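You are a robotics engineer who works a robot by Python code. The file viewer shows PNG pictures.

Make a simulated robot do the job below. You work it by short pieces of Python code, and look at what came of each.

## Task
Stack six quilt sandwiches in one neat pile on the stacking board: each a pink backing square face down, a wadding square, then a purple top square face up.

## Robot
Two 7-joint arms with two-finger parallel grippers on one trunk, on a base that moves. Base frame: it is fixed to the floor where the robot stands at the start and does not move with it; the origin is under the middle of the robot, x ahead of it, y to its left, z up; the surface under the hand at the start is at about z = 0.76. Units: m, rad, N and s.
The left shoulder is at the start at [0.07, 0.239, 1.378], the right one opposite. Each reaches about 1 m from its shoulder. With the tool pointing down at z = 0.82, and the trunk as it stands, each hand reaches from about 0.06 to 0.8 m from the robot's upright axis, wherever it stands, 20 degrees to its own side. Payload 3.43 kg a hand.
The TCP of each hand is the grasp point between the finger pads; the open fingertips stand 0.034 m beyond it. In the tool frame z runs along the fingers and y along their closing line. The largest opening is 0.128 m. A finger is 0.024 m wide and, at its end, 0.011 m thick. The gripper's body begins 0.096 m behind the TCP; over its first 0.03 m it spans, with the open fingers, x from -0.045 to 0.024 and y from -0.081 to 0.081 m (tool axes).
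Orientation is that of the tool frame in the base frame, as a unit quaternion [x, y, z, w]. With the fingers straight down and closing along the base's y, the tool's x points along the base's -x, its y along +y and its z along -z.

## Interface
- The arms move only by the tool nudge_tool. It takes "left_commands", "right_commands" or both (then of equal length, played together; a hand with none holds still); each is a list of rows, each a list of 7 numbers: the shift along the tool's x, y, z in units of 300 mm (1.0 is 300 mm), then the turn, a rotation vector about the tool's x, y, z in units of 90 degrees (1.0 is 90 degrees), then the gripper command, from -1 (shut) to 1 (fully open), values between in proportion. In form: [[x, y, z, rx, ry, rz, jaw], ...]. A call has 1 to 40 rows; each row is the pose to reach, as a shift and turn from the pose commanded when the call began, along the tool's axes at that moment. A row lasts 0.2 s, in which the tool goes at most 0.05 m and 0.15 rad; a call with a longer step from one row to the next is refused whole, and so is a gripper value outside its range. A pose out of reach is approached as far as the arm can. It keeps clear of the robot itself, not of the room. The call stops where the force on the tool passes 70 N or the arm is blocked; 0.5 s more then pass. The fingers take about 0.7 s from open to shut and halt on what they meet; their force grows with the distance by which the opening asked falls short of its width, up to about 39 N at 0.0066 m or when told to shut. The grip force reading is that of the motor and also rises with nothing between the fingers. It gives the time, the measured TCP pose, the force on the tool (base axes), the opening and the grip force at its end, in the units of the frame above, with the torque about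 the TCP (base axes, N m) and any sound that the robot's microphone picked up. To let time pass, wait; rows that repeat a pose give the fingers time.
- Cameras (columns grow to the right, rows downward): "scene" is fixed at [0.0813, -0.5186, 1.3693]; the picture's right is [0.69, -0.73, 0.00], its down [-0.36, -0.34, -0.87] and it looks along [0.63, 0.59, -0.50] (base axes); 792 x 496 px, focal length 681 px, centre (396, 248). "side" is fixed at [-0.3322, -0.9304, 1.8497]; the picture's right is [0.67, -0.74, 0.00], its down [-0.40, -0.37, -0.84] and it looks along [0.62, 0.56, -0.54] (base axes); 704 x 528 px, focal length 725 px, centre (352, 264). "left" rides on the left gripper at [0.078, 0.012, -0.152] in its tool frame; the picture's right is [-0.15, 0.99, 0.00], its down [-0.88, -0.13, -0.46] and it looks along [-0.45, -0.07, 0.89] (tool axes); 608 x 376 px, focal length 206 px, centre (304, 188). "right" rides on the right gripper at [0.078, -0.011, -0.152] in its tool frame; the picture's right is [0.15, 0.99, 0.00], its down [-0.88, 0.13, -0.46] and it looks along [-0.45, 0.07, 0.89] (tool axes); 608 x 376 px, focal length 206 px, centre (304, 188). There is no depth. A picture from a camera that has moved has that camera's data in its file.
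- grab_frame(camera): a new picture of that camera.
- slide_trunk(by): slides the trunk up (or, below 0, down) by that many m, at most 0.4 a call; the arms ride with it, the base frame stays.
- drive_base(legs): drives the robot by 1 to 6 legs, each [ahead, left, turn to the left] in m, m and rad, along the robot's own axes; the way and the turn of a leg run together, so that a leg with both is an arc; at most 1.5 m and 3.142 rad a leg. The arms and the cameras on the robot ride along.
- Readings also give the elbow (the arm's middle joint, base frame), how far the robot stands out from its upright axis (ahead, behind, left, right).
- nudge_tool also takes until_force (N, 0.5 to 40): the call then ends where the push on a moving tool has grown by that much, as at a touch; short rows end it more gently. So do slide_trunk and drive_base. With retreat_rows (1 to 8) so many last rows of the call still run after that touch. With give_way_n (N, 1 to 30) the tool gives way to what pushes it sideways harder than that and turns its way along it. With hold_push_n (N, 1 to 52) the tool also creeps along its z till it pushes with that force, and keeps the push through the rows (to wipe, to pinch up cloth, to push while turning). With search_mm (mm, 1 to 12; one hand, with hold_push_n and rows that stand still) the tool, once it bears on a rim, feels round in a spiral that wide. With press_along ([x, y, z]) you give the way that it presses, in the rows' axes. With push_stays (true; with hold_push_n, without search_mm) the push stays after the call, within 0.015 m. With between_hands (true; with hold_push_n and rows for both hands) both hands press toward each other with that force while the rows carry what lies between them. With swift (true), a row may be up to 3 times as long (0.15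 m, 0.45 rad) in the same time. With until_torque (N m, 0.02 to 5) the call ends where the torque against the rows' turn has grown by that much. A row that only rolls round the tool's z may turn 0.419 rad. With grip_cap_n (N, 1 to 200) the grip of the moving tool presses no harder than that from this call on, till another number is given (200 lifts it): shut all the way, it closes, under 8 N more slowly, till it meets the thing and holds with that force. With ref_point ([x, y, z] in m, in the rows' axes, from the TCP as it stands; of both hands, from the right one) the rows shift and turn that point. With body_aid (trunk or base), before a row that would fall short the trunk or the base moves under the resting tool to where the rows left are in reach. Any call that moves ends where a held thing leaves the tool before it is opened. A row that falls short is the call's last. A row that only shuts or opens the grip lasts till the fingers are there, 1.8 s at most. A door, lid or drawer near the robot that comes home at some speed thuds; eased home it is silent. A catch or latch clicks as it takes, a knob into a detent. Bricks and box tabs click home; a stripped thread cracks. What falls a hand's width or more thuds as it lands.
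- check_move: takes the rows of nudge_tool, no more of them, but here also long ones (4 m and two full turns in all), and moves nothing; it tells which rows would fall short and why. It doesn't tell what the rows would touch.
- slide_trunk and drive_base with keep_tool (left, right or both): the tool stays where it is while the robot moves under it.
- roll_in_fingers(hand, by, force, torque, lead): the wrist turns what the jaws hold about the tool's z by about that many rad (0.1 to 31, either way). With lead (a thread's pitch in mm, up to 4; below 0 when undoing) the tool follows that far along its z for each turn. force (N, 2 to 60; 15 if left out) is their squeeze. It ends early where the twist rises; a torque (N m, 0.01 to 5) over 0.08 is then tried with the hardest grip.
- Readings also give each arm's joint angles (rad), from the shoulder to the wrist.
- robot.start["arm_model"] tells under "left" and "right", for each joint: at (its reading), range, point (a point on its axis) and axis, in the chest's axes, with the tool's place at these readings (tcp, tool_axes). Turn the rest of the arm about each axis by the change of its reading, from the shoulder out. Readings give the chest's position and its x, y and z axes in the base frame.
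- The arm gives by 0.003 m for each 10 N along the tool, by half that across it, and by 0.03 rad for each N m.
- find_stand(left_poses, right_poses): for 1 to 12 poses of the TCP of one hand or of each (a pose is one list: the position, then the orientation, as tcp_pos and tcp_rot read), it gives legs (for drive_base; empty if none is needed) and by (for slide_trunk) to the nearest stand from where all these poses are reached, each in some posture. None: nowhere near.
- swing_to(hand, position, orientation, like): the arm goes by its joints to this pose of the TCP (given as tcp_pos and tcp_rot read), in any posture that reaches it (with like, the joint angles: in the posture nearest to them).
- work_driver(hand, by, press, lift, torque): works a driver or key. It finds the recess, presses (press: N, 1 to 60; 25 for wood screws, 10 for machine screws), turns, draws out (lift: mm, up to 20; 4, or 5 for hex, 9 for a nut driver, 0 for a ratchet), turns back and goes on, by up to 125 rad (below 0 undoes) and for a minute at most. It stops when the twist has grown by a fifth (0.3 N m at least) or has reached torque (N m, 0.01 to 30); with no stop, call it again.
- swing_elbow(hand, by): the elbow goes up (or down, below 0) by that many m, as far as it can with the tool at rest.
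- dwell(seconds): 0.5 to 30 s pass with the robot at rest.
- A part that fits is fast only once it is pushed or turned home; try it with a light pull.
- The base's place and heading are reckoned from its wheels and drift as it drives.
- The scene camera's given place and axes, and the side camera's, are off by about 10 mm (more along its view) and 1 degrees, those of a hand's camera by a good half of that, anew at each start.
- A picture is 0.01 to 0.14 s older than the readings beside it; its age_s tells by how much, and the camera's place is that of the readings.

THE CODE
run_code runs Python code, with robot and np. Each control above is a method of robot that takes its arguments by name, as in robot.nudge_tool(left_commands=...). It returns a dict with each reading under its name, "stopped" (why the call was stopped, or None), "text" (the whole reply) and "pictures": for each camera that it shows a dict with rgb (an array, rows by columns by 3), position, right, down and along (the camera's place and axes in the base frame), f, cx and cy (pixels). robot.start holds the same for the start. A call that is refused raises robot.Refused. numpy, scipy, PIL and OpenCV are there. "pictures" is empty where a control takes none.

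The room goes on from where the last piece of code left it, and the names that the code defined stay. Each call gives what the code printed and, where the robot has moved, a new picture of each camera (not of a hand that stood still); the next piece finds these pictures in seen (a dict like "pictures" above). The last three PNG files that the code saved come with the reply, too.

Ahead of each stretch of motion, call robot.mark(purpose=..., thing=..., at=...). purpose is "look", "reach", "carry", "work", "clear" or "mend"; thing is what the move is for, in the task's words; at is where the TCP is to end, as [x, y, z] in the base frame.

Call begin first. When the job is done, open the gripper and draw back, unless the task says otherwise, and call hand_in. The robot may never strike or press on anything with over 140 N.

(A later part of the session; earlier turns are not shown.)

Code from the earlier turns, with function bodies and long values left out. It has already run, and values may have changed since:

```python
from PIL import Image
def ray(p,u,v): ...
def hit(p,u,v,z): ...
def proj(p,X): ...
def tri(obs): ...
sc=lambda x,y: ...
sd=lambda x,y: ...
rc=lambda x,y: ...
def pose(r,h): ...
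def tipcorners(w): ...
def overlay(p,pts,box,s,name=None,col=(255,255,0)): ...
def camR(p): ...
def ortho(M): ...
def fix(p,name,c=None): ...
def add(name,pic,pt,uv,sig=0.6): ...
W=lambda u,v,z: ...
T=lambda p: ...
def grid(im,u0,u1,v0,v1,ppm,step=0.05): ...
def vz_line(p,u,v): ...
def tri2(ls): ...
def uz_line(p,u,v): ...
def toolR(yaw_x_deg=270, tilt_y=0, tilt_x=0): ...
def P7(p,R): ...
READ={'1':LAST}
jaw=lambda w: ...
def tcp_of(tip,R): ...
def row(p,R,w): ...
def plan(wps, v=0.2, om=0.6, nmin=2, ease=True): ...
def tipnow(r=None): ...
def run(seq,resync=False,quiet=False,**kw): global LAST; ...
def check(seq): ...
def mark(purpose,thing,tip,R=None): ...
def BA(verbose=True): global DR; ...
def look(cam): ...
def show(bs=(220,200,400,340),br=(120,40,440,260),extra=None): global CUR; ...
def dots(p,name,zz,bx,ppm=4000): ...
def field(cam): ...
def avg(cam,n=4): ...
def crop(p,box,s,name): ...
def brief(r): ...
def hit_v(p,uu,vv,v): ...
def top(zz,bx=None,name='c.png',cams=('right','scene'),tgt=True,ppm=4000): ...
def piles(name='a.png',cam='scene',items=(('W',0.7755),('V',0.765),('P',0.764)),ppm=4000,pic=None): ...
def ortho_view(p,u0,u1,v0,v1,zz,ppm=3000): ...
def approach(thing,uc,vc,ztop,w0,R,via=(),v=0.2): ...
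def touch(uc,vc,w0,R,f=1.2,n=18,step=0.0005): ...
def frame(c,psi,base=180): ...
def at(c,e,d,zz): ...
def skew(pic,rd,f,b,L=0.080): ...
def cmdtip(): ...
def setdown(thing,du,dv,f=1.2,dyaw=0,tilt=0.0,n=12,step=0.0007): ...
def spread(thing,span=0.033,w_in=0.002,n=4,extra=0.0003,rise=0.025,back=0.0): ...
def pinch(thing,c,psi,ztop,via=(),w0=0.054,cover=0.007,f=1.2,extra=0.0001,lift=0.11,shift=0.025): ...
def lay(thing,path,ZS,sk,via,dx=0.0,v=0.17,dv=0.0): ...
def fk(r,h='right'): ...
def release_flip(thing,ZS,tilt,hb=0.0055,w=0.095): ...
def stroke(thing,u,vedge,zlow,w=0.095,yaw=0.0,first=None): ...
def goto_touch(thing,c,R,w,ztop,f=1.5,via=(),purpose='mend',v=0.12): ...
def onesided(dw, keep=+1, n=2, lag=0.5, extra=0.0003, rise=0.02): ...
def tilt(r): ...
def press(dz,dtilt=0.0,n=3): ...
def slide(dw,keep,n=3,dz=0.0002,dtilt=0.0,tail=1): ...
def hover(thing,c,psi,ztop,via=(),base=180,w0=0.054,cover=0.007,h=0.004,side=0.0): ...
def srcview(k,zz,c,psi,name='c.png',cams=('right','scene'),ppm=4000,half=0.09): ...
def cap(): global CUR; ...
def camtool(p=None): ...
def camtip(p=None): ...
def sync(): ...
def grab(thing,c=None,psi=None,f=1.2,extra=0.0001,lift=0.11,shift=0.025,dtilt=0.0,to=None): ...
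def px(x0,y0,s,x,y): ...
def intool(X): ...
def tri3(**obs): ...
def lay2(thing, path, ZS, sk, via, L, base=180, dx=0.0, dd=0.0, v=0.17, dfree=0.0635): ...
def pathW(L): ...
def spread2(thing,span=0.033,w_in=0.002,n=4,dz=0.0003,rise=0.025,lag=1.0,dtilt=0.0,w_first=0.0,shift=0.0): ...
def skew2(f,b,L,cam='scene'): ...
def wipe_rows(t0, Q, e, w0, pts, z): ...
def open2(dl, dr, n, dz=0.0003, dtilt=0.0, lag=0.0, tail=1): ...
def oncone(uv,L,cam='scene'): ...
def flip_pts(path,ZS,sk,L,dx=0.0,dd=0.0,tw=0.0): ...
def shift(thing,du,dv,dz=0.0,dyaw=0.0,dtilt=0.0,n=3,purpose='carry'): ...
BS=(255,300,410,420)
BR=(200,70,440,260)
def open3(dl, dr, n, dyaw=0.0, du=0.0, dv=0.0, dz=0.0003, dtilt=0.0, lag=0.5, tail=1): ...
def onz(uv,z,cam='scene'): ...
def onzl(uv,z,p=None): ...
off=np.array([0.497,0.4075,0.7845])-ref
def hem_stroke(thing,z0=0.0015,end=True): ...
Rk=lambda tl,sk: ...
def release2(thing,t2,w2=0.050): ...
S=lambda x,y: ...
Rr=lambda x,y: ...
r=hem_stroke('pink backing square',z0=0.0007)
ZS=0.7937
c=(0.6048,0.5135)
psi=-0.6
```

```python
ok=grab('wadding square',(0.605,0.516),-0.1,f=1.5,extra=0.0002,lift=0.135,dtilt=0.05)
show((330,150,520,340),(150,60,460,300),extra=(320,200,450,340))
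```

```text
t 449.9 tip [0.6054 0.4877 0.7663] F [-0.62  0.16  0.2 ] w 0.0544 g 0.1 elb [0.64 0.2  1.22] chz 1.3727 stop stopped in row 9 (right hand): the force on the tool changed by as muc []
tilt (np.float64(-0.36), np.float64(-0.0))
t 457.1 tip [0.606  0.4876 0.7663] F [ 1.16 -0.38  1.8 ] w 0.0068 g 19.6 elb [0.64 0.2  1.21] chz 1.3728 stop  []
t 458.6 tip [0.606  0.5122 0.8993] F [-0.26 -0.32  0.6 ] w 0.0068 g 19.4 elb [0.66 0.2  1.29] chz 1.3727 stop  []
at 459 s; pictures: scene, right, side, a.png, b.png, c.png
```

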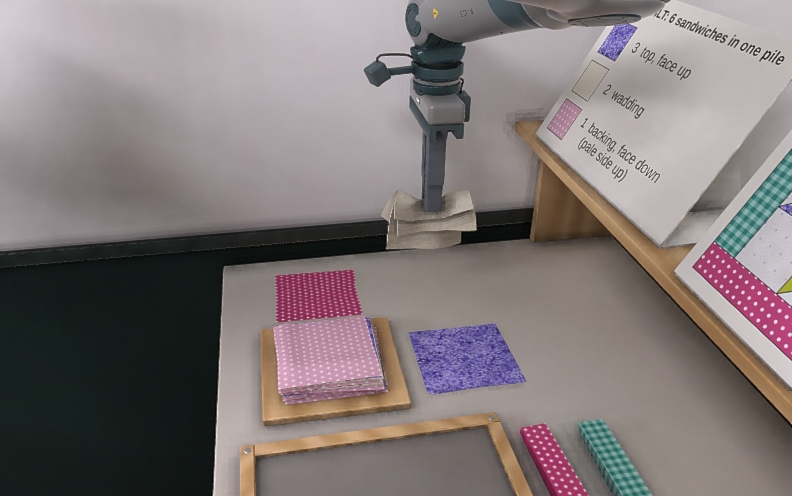

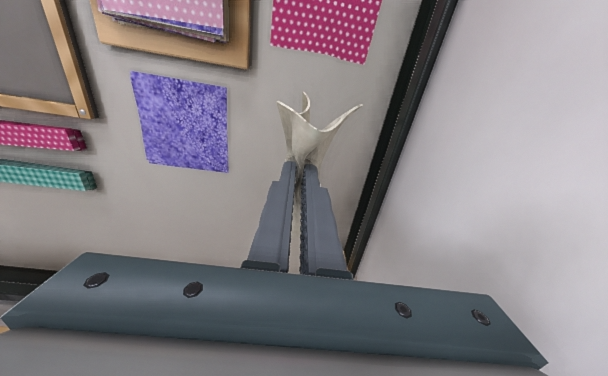

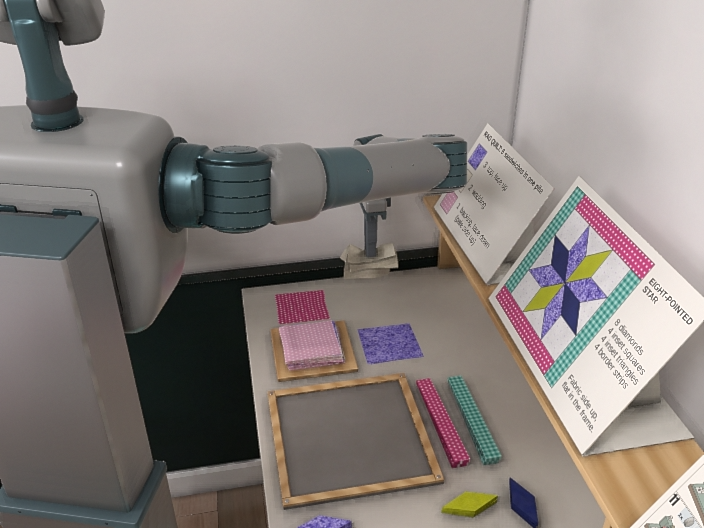

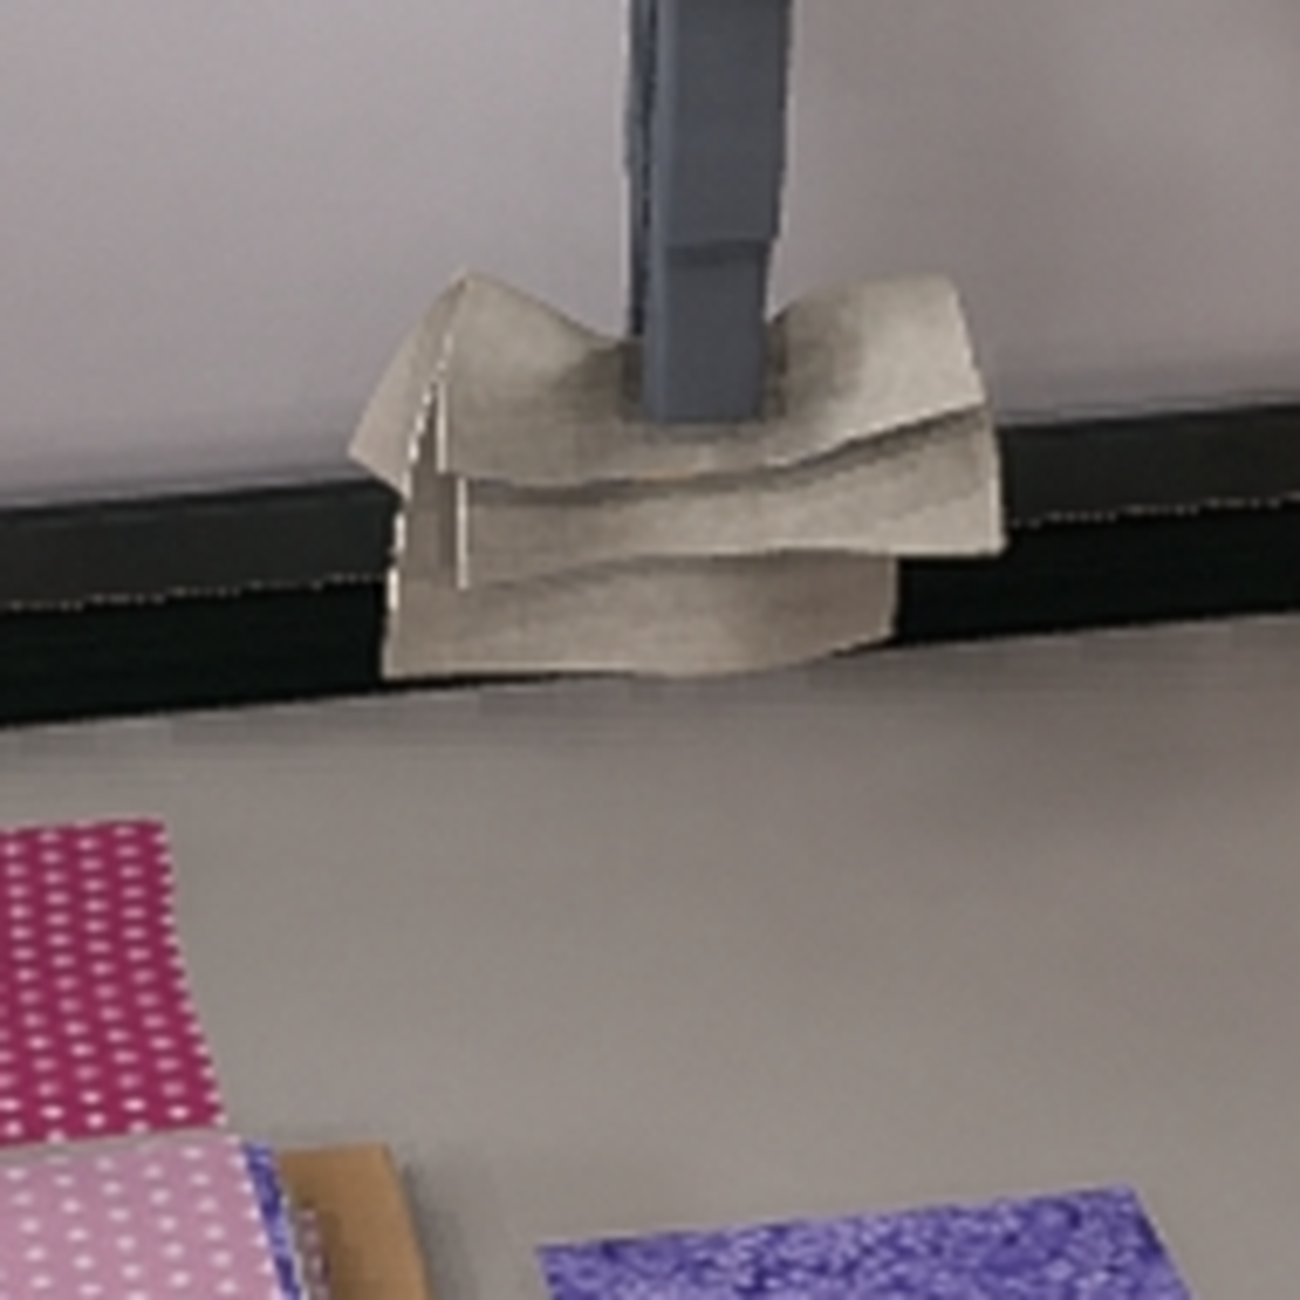

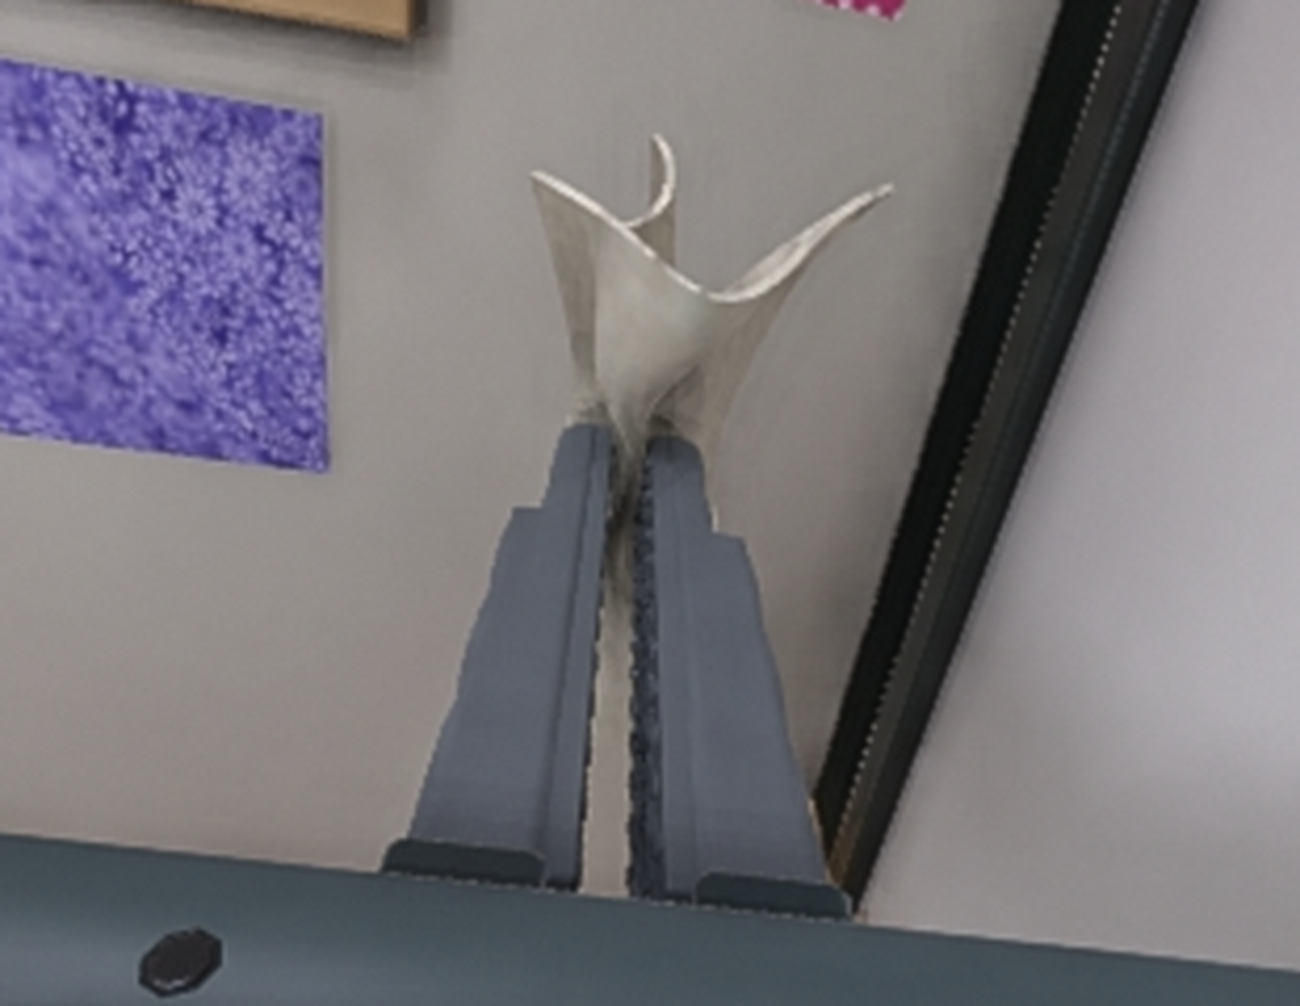

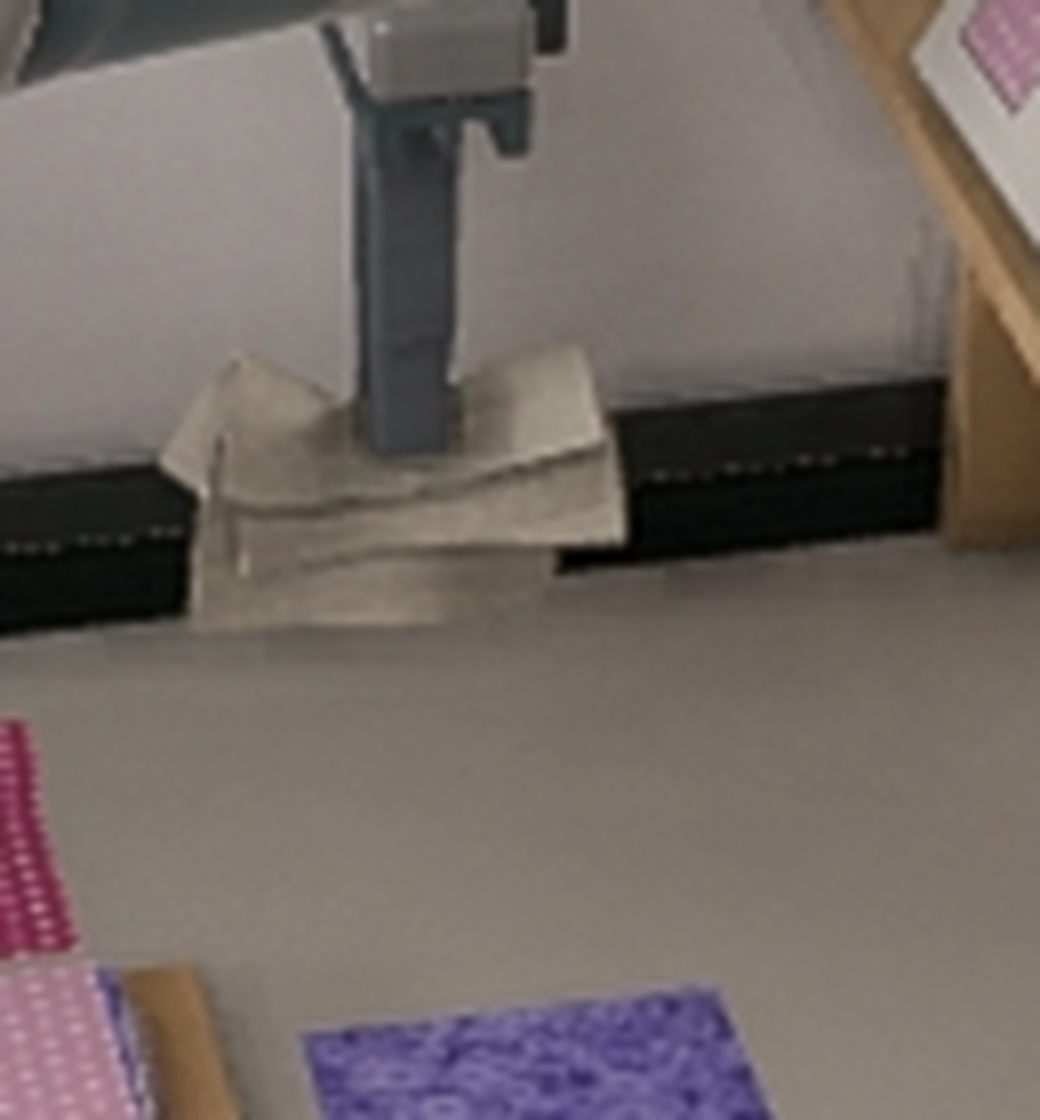

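```python
p=READ['pinched']; crop(p,(200,70,440,260),5,'a.png')
bx=(0.51,0.70,0.42,0.61)
Image.fromarray(grid(ortho_view(fix(p,'right'),*bx,0.764,4000),*bx,4000,0.02)).save('b.png')
L=look('left'); Image.fromarray(L['rgb']).resize((1216,752)).save('c.png')
```

```text
at 459 s; pictures: a.png, b.png, c.png
```

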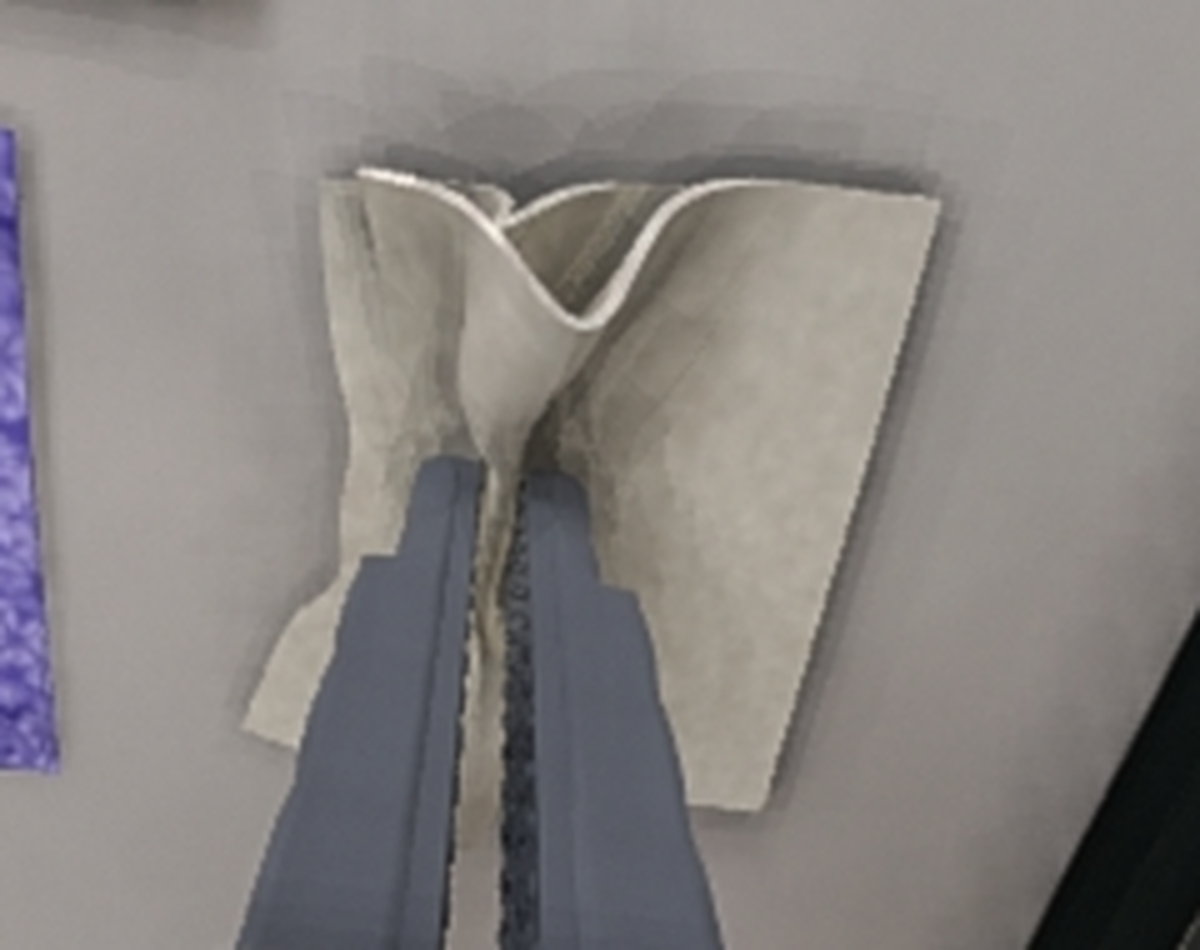

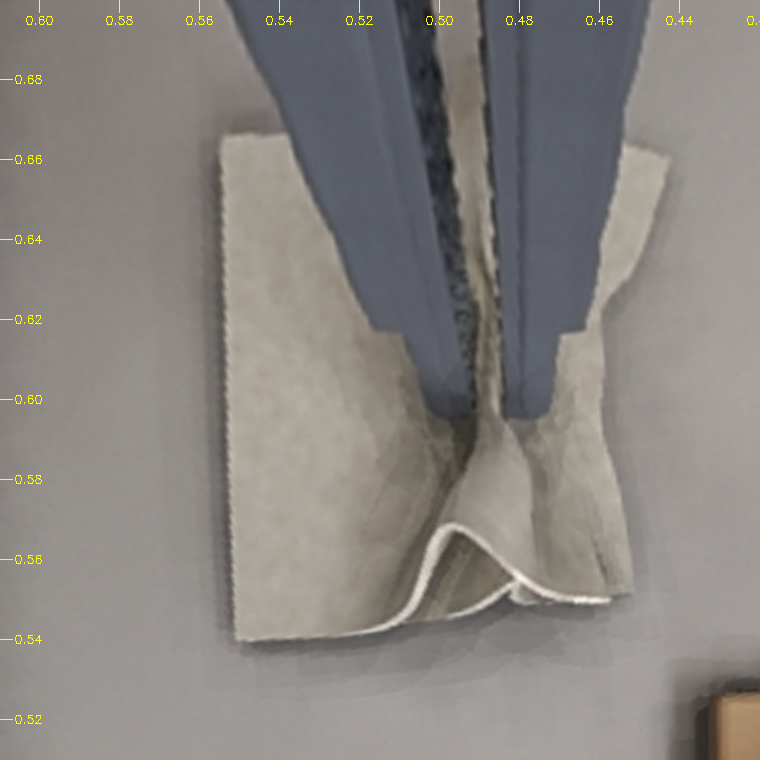

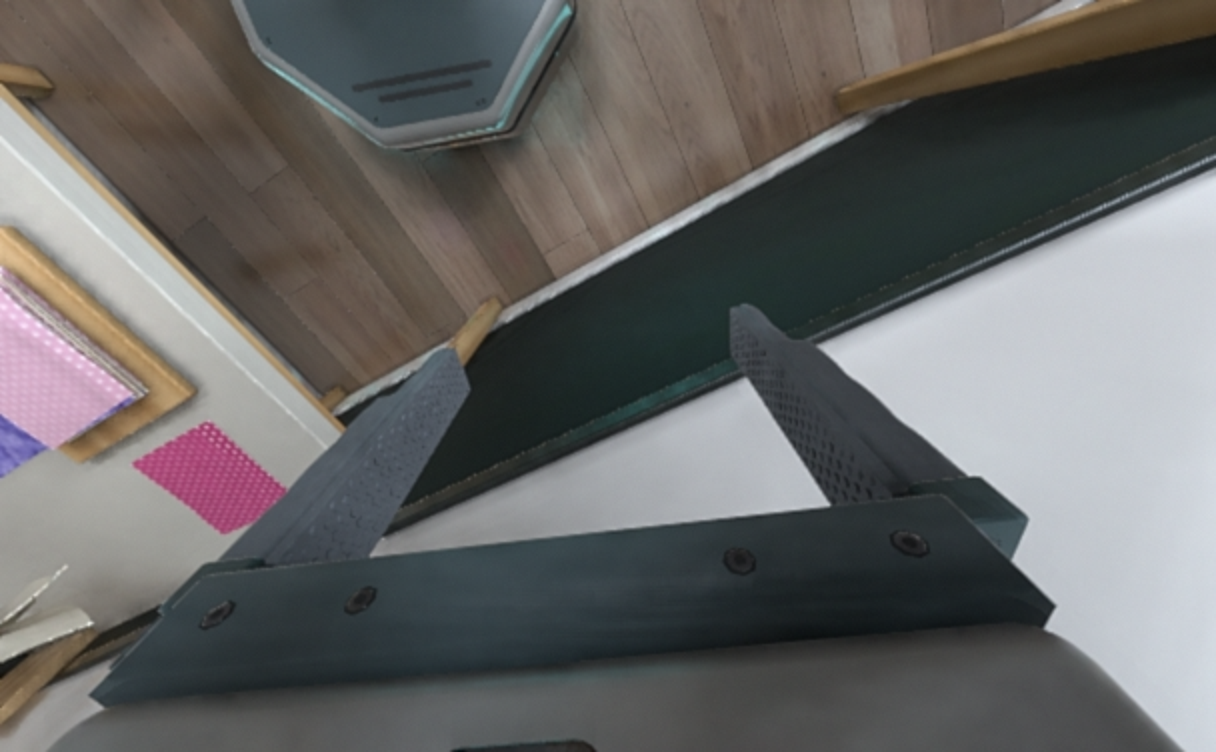

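```python
CUR['left']=L
crop(L,(0,260,90,350),12,'a.png')
s=1300/190; sr=1300/310
print('lower long front'); tri3(scene=px(330,150,s,385,675),right=px(150,60,sr,657,135))
print('upper long front'); tri3(scene=px(330,150,s,350,455),right=px(150,60,sr,890,187))
print('upper hem front'); tri3(scene=px(330,150,s,440,472),right=px(150,60,sr,535,175))
print('crest front'); tri3(scene=px(330,150,s,463,270),right=px(150,60,sr,715,298))
print(camtip().round(4))
crop(avg('scene'),(370,180,490,260),11,'b.png')
crop(avg('right'),(260,80,380,200),10,'c.png')
```

```text
lower long front
table [0.5395 0.5101 0.8362] tool [ 0.0669 -0.0022  0.0651] [array([ 0.3, -0. ]), array([ 0.2, -0.5])]
upper long front
table [0.5409 0.5643 0.8622] tool [0.0657 0.0518 0.0388] [array([0.5, 0. ]), array([ 0.3, -0.7])]
upper hem front
table [0.5473 0.4873 0.8982] tool [ 0.0592 -0.0254  0.0032] [array([ 0.6, -0.1]), array([ 0.3, -1.2])]
crest front
table [0.5587 0.522  0.9275] tool [ 0.048   0.0092 -0.0263] [array([ 0.8, -0.2]), array([ 0.5, -1.8])]
[0.6065 0.5125 0.9012]
at 459 s; pictures: a.png, b.png, c.png
```

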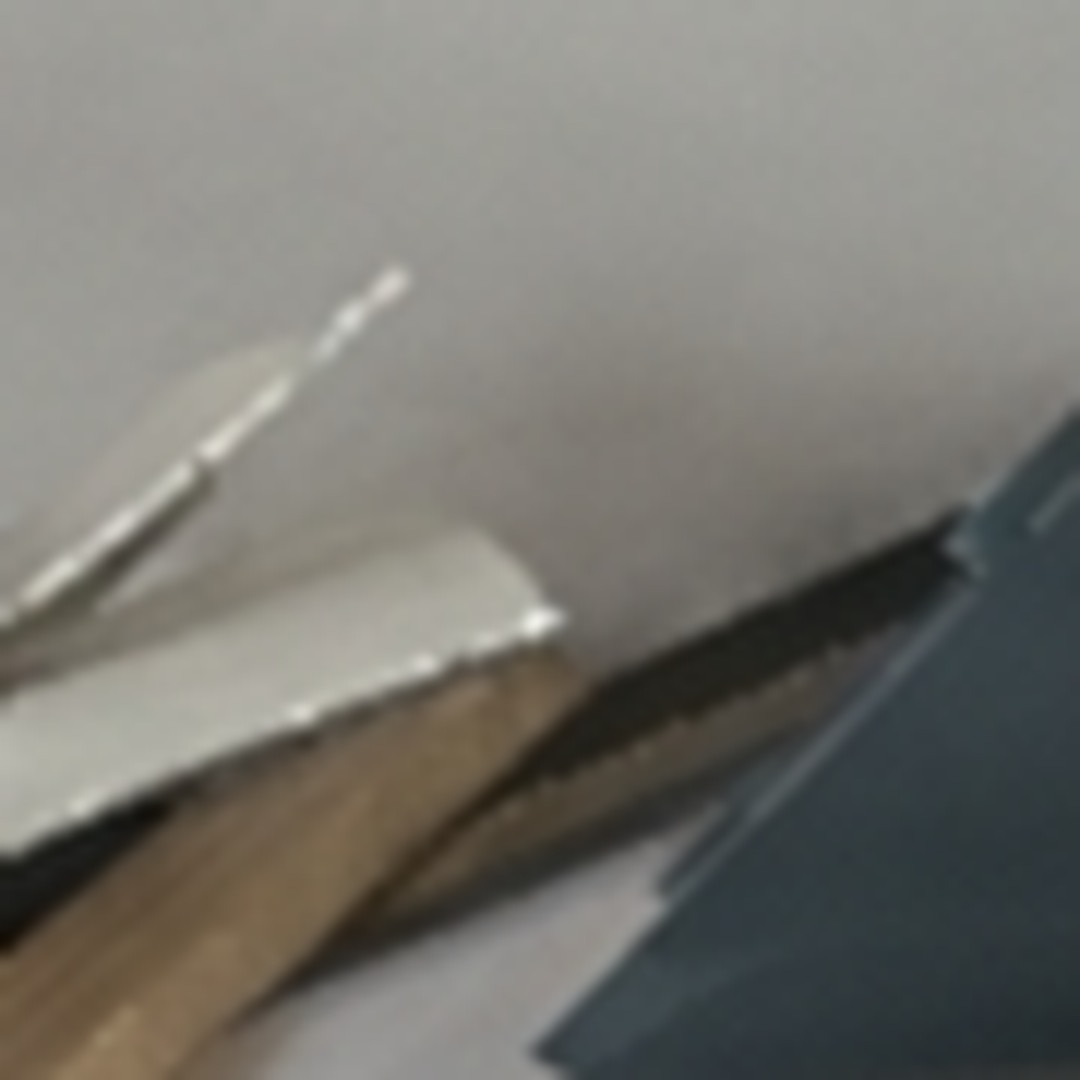

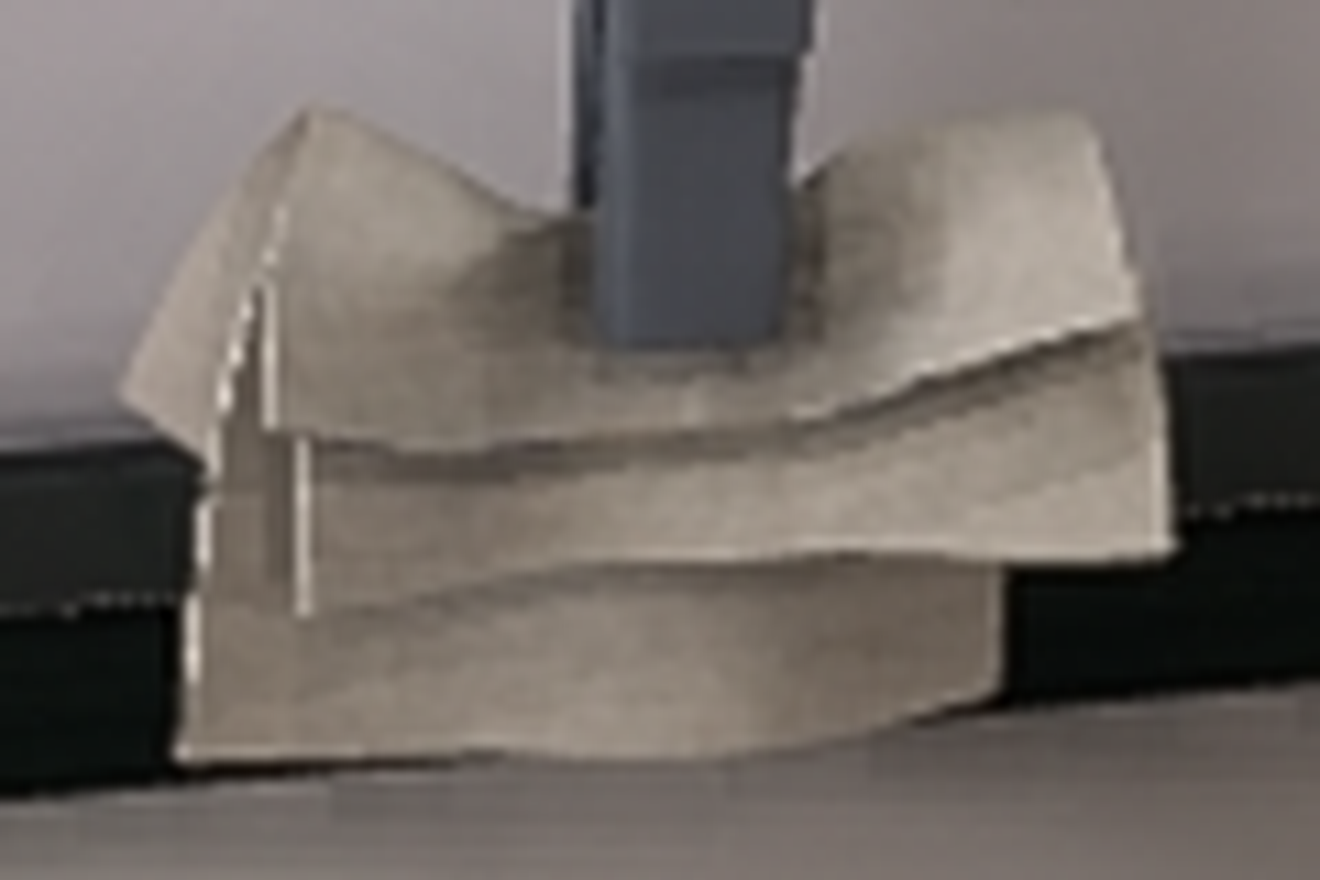

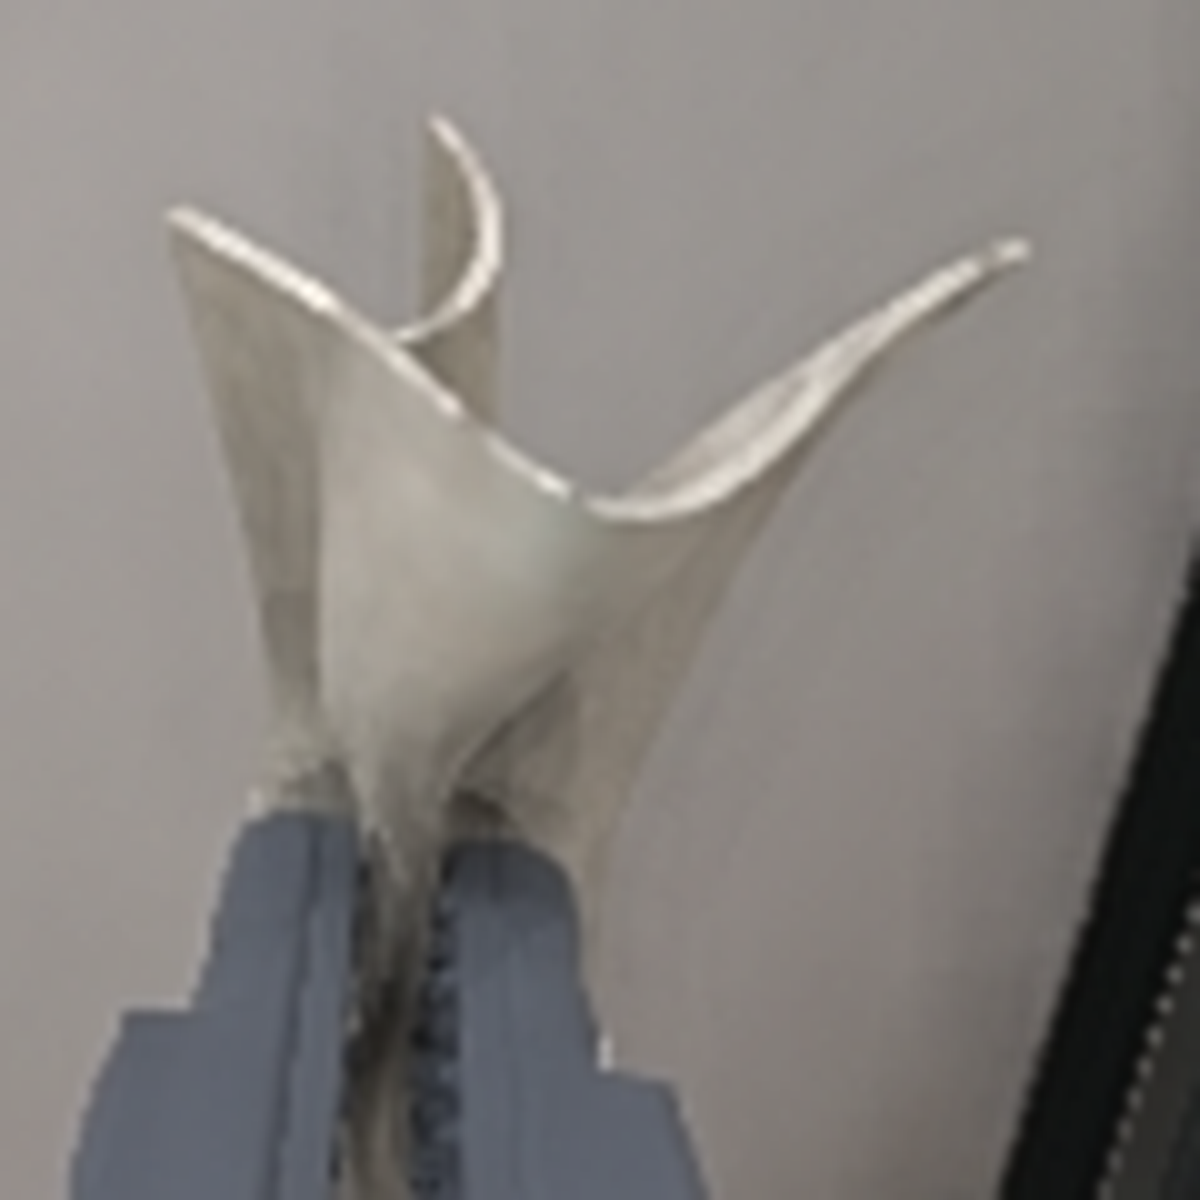

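```python
def along_ray(cam,uv,us):
    p=fix(CUR[cam],cam); d=ray(p,*uv); P0=T(p['position']); D=T(p['position']+d)-P0
    for u in us:
        q=P0+D*(u-P0[0])/D[0]; print('  u',u,q.round(4),'tool',intool(W(*q)))
print('lower leg rear'); along_ray('scene',px(370,180,11,1003,690),(0.660,0.663,0.666,0.669))
print('lower leg mid'); along_ray('scene',px(370,180,11,660,760),(0.605,0.61,0.615))
print('lower hem rear'); along_ray('scene',px(370,180,11,1175,548),(0.664,0.667,0.670,0.673))
print('lower hem front'); along_ray('scene',px(370,180,11,303,612),(0.543,0.545,0.547,0.549))
print('upper hem rear'); along_ray('scene',px(370,180,11,1140,312),(0.655,0.660,0.665))
# lower hem front corner in the left camera
for nm,uv in (('lower leg front',px(0,260,12,398,278)),('upper leg front',px(0,260,12,555,618)),('lower hem front',px(0,260,12,300,342))):
    for z in (0.8362,0.8622,0.872,0.876): print(nm,z,(onzl(uv,z)).round(4))
print(off)
```

```text
lower leg rear
  u 0.66 [0.66   0.526  0.8258] tool [-0.0536  0.014   0.075 ]
  u 0.663 [0.663  0.5357 0.82  ] tool [-0.0566  0.0238  0.0808]
  u 0.666 [0.666  0.5454 0.8141] tool [-0.0596  0.0335  0.0866]
  u 0.669 [0.669  0.555  0.8082] tool [-0.0626  0.0432  0.0924]
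lower leg mid
  u 0.605 [0.605  0.5043 0.8324] tool [ 0.0013 -0.0078  0.0687]
  u 0.61 [0.61   0.5241 0.8203] tool [-0.0036  0.012   0.0807]
  u 0.615 [0.615  0.5438 0.8082] tool [-0.0086  0.0318  0.0927]
lower hem rear
  u 0.664 [0.664  0.4675 0.8807] tool [-0.0576 -0.0448  0.0205]
  u 0.667 [0.667  0.4764 0.8755] tool [-0.0606 -0.0359  0.0256]
  u 0.67 [0.67   0.4853 0.8704] tool [-0.0636 -0.0269  0.0307]
  u 0.673 [0.673  0.4942 0.8652] tool [-0.0666 -0.0179  0.0359]
lower hem front
  u 0.543 [0.543  0.4441 0.8955] tool [ 0.0633 -0.0686  0.0062]
  u 0.545 [0.545  0.4544 0.8895] tool [ 0.0613 -0.0583  0.0121]
  u 0.547 [0.547  0.4646 0.8835] tool [ 0.0594 -0.048   0.018 ]
  u 0.549 [0.549  0.4749 0.8776] tool [ 0.0574 -0.0377  0.0239]
upper hem rear
  u 0.655 [0.655  0.4623 0.9189] tool [-0.0486 -0.0502 -0.0177]
  u 0.66 [0.66   0.4775 0.9107] tool [-0.0535 -0.0349 -0.0096]
  u 0.665 [0.665  0.4928 0.9025] tool [-0.0585 -0.0196 -0.0014]
lower leg front 0.8362 [0.572  0.5066 0.8362]
lower leg front 0.8622 [0.512  0.5007 0.8622]
lower leg front 0.872 [0.4895 0.4984 0.872 ]
lower leg front 0.876 [0.4802 0.4975 0.876 ]
upper leg front 0.8362 [0.6404 0.5784 0.8362]
upper leg front 0.8622 [0.5744 0.5661 0.8622]
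upper leg front 0.872 [0.5495 0.5614 0.872 ]
upper leg front 0.876 [0.5393 0.5595 0.876 ]
lower hem front 0.8362 [0.6038 0.5087 0.8362]
lower hem front 0.8622 [0.541  0.5025 0.8622]
lower hem front 0.872 [0.5174 0.5002 0.872 ]
lower hem front 0.876 [0.5077 0.4993 0.876 ]
[-2.80464779e-02  3.45351789e-03  1.11022302e-16]
at 459 s; pictures: none, as the robot has not moved
```

```python
PATH_D=[(0.070,0.090,0),(0.064,0.070,0),(0.050,0.062,1),(0.032,0.054,4),(0.016,0.046,8),(0.005,0.039,11),(-0.002,0.034,13)]
r=lay2('wadding square',PATH_D,ZS,5.0,[(0.50,0.45,0.905)],0.068,dx=0.002)
show((240,260,420,420),(190,70,450,270)); top(ZS-0.001)
```

```text
t 461.9 tip [0.4319 0.34   0.8276] F [ 0.72  0.54 -0.1 ] w 0.0067 g 19.0 elb [0.66 0.18 1.24] chz 1.3725 stop  []
aim [0.4317 0.3405 0.8277] settled [0.4313 0.3392 0.8276]
at 462 s; pictures: scene, right, side, a.png, b.png, c.png
```

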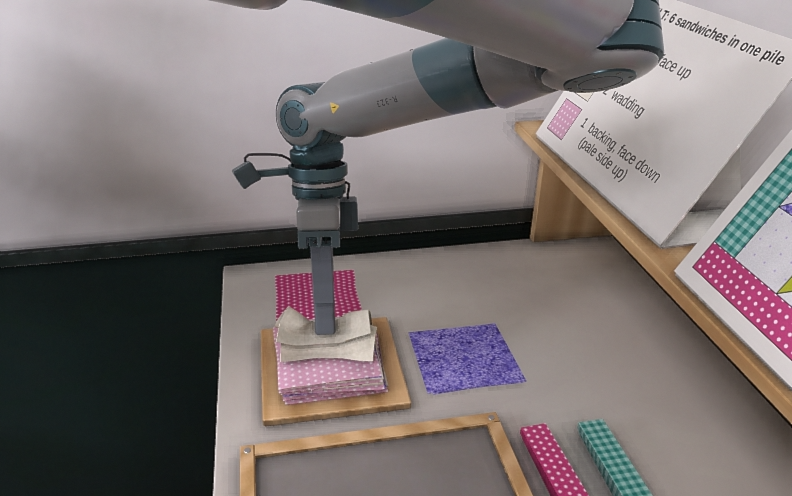

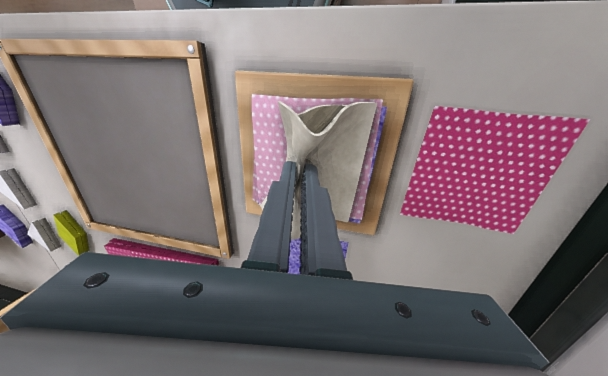

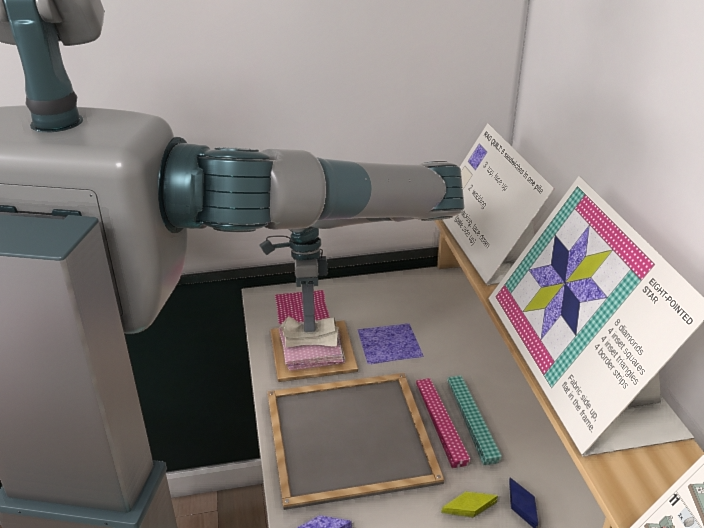

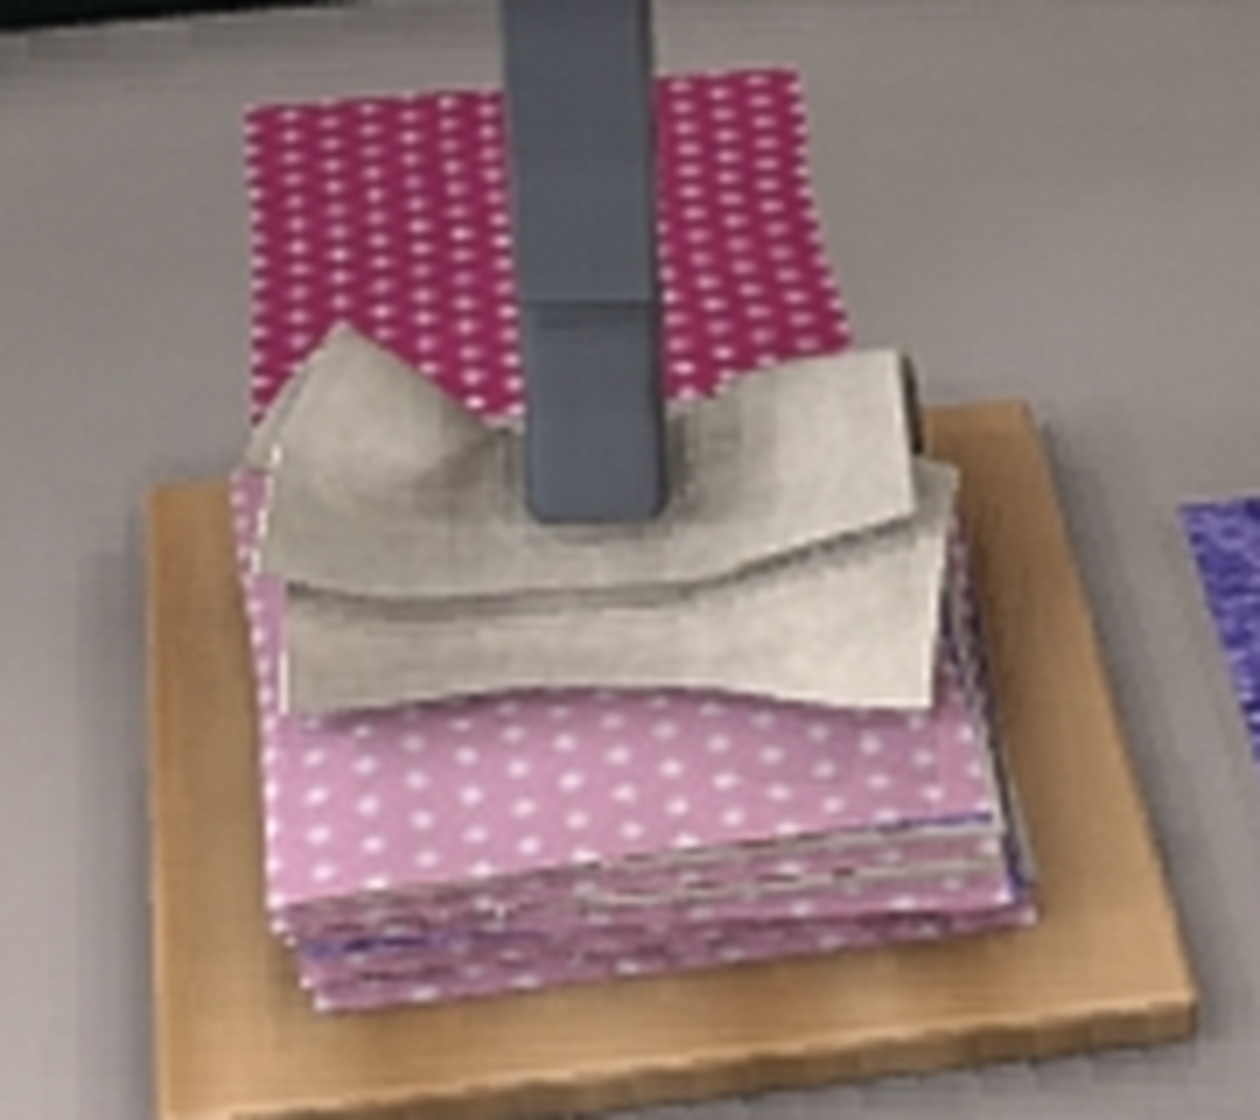

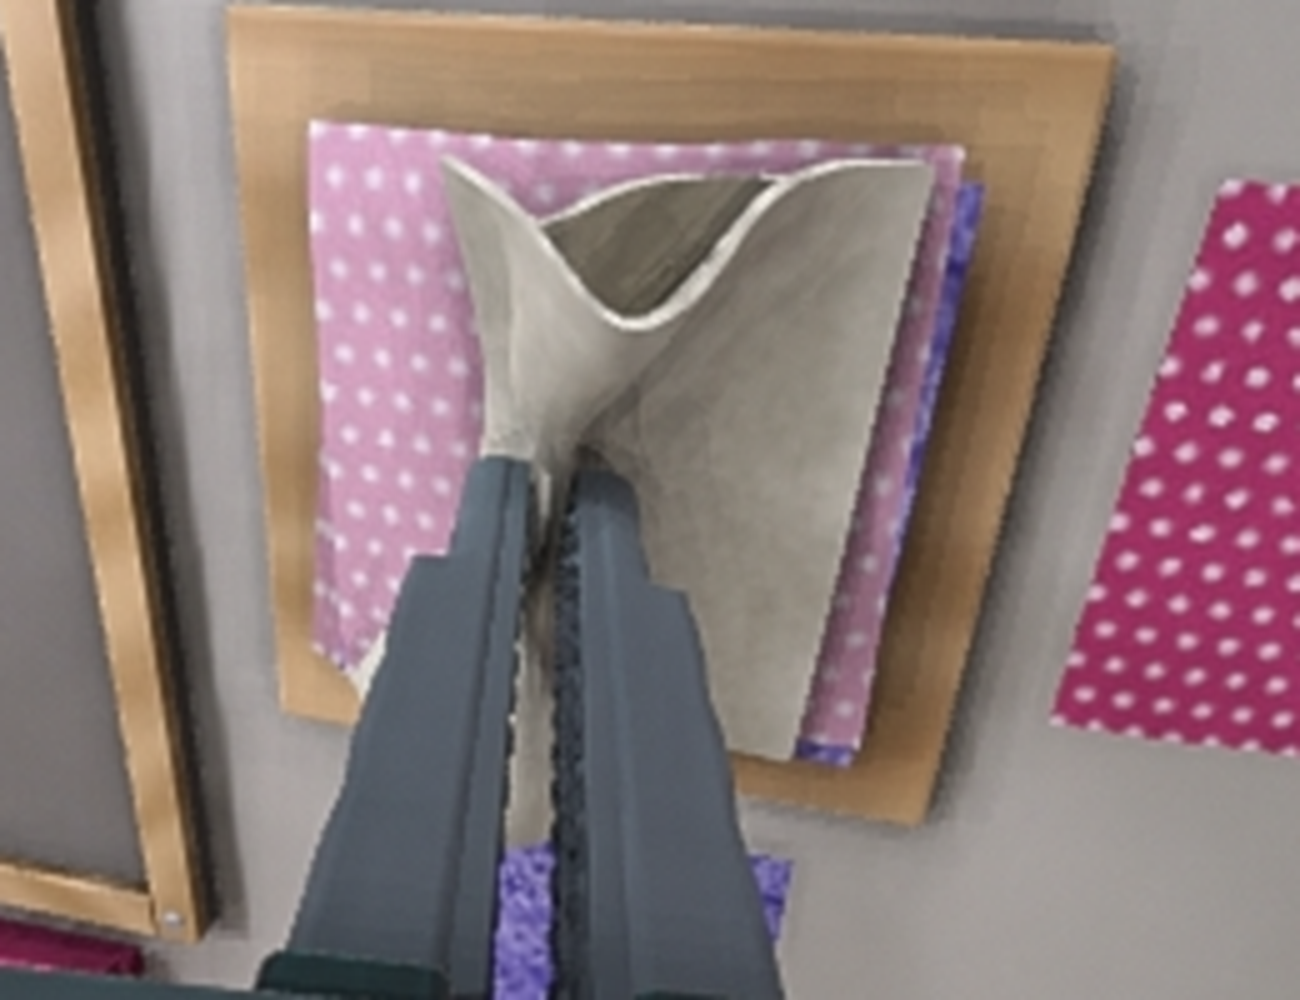

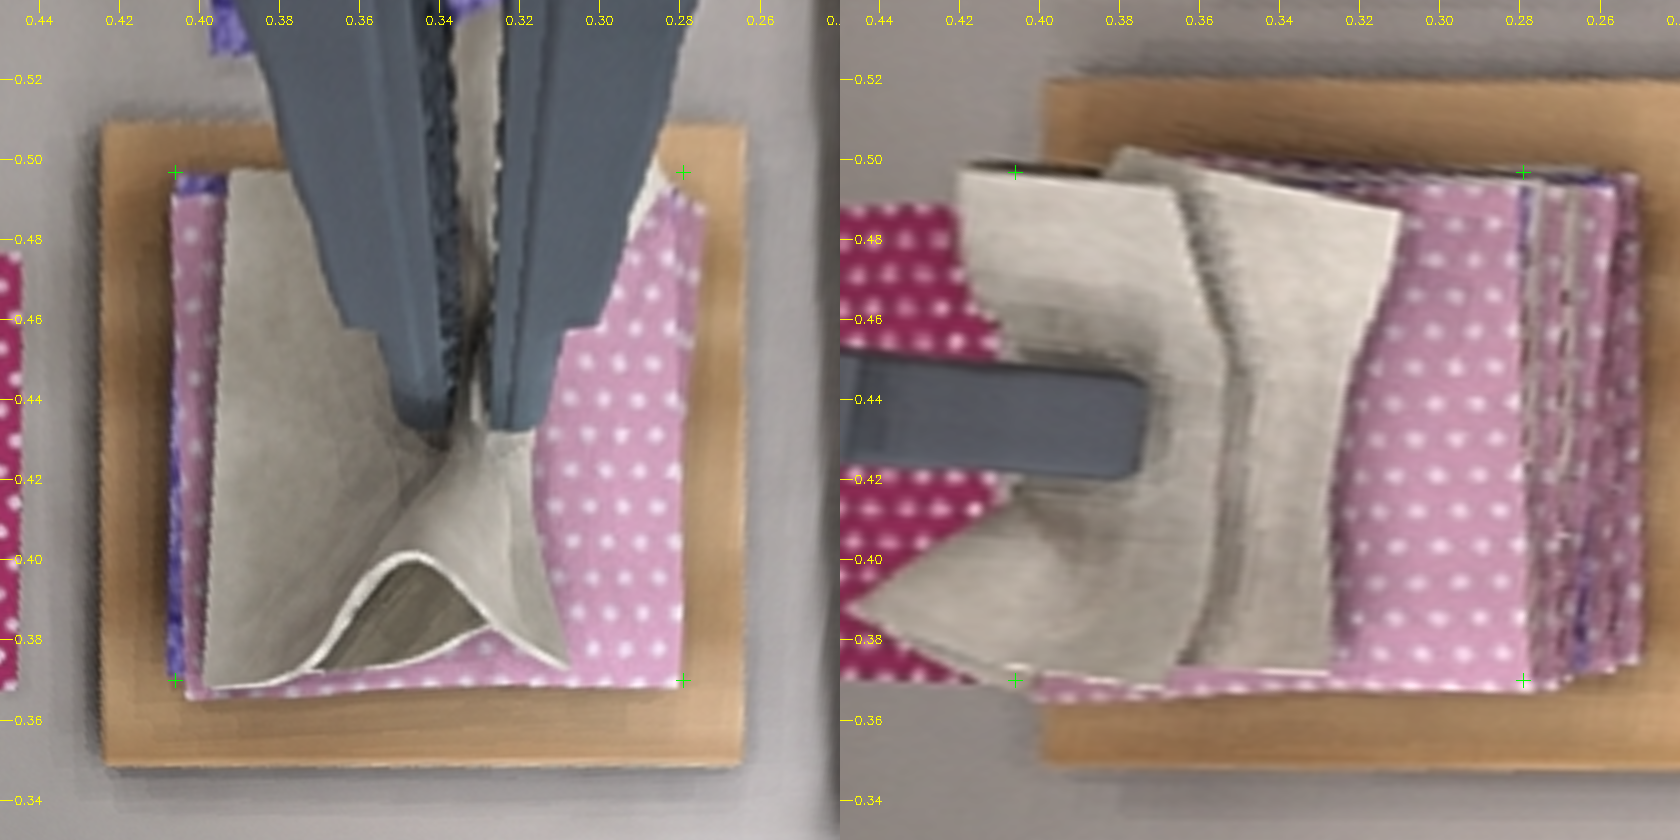

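```python
CUR['left']=avg('left'); crop(CUR['left'],(0,130,100,240),10,'a.png')
crop(avg('side'),(270,300,360,385),12,'b.png')
```

```text
at 462 s; pictures: a.png, b.png
```

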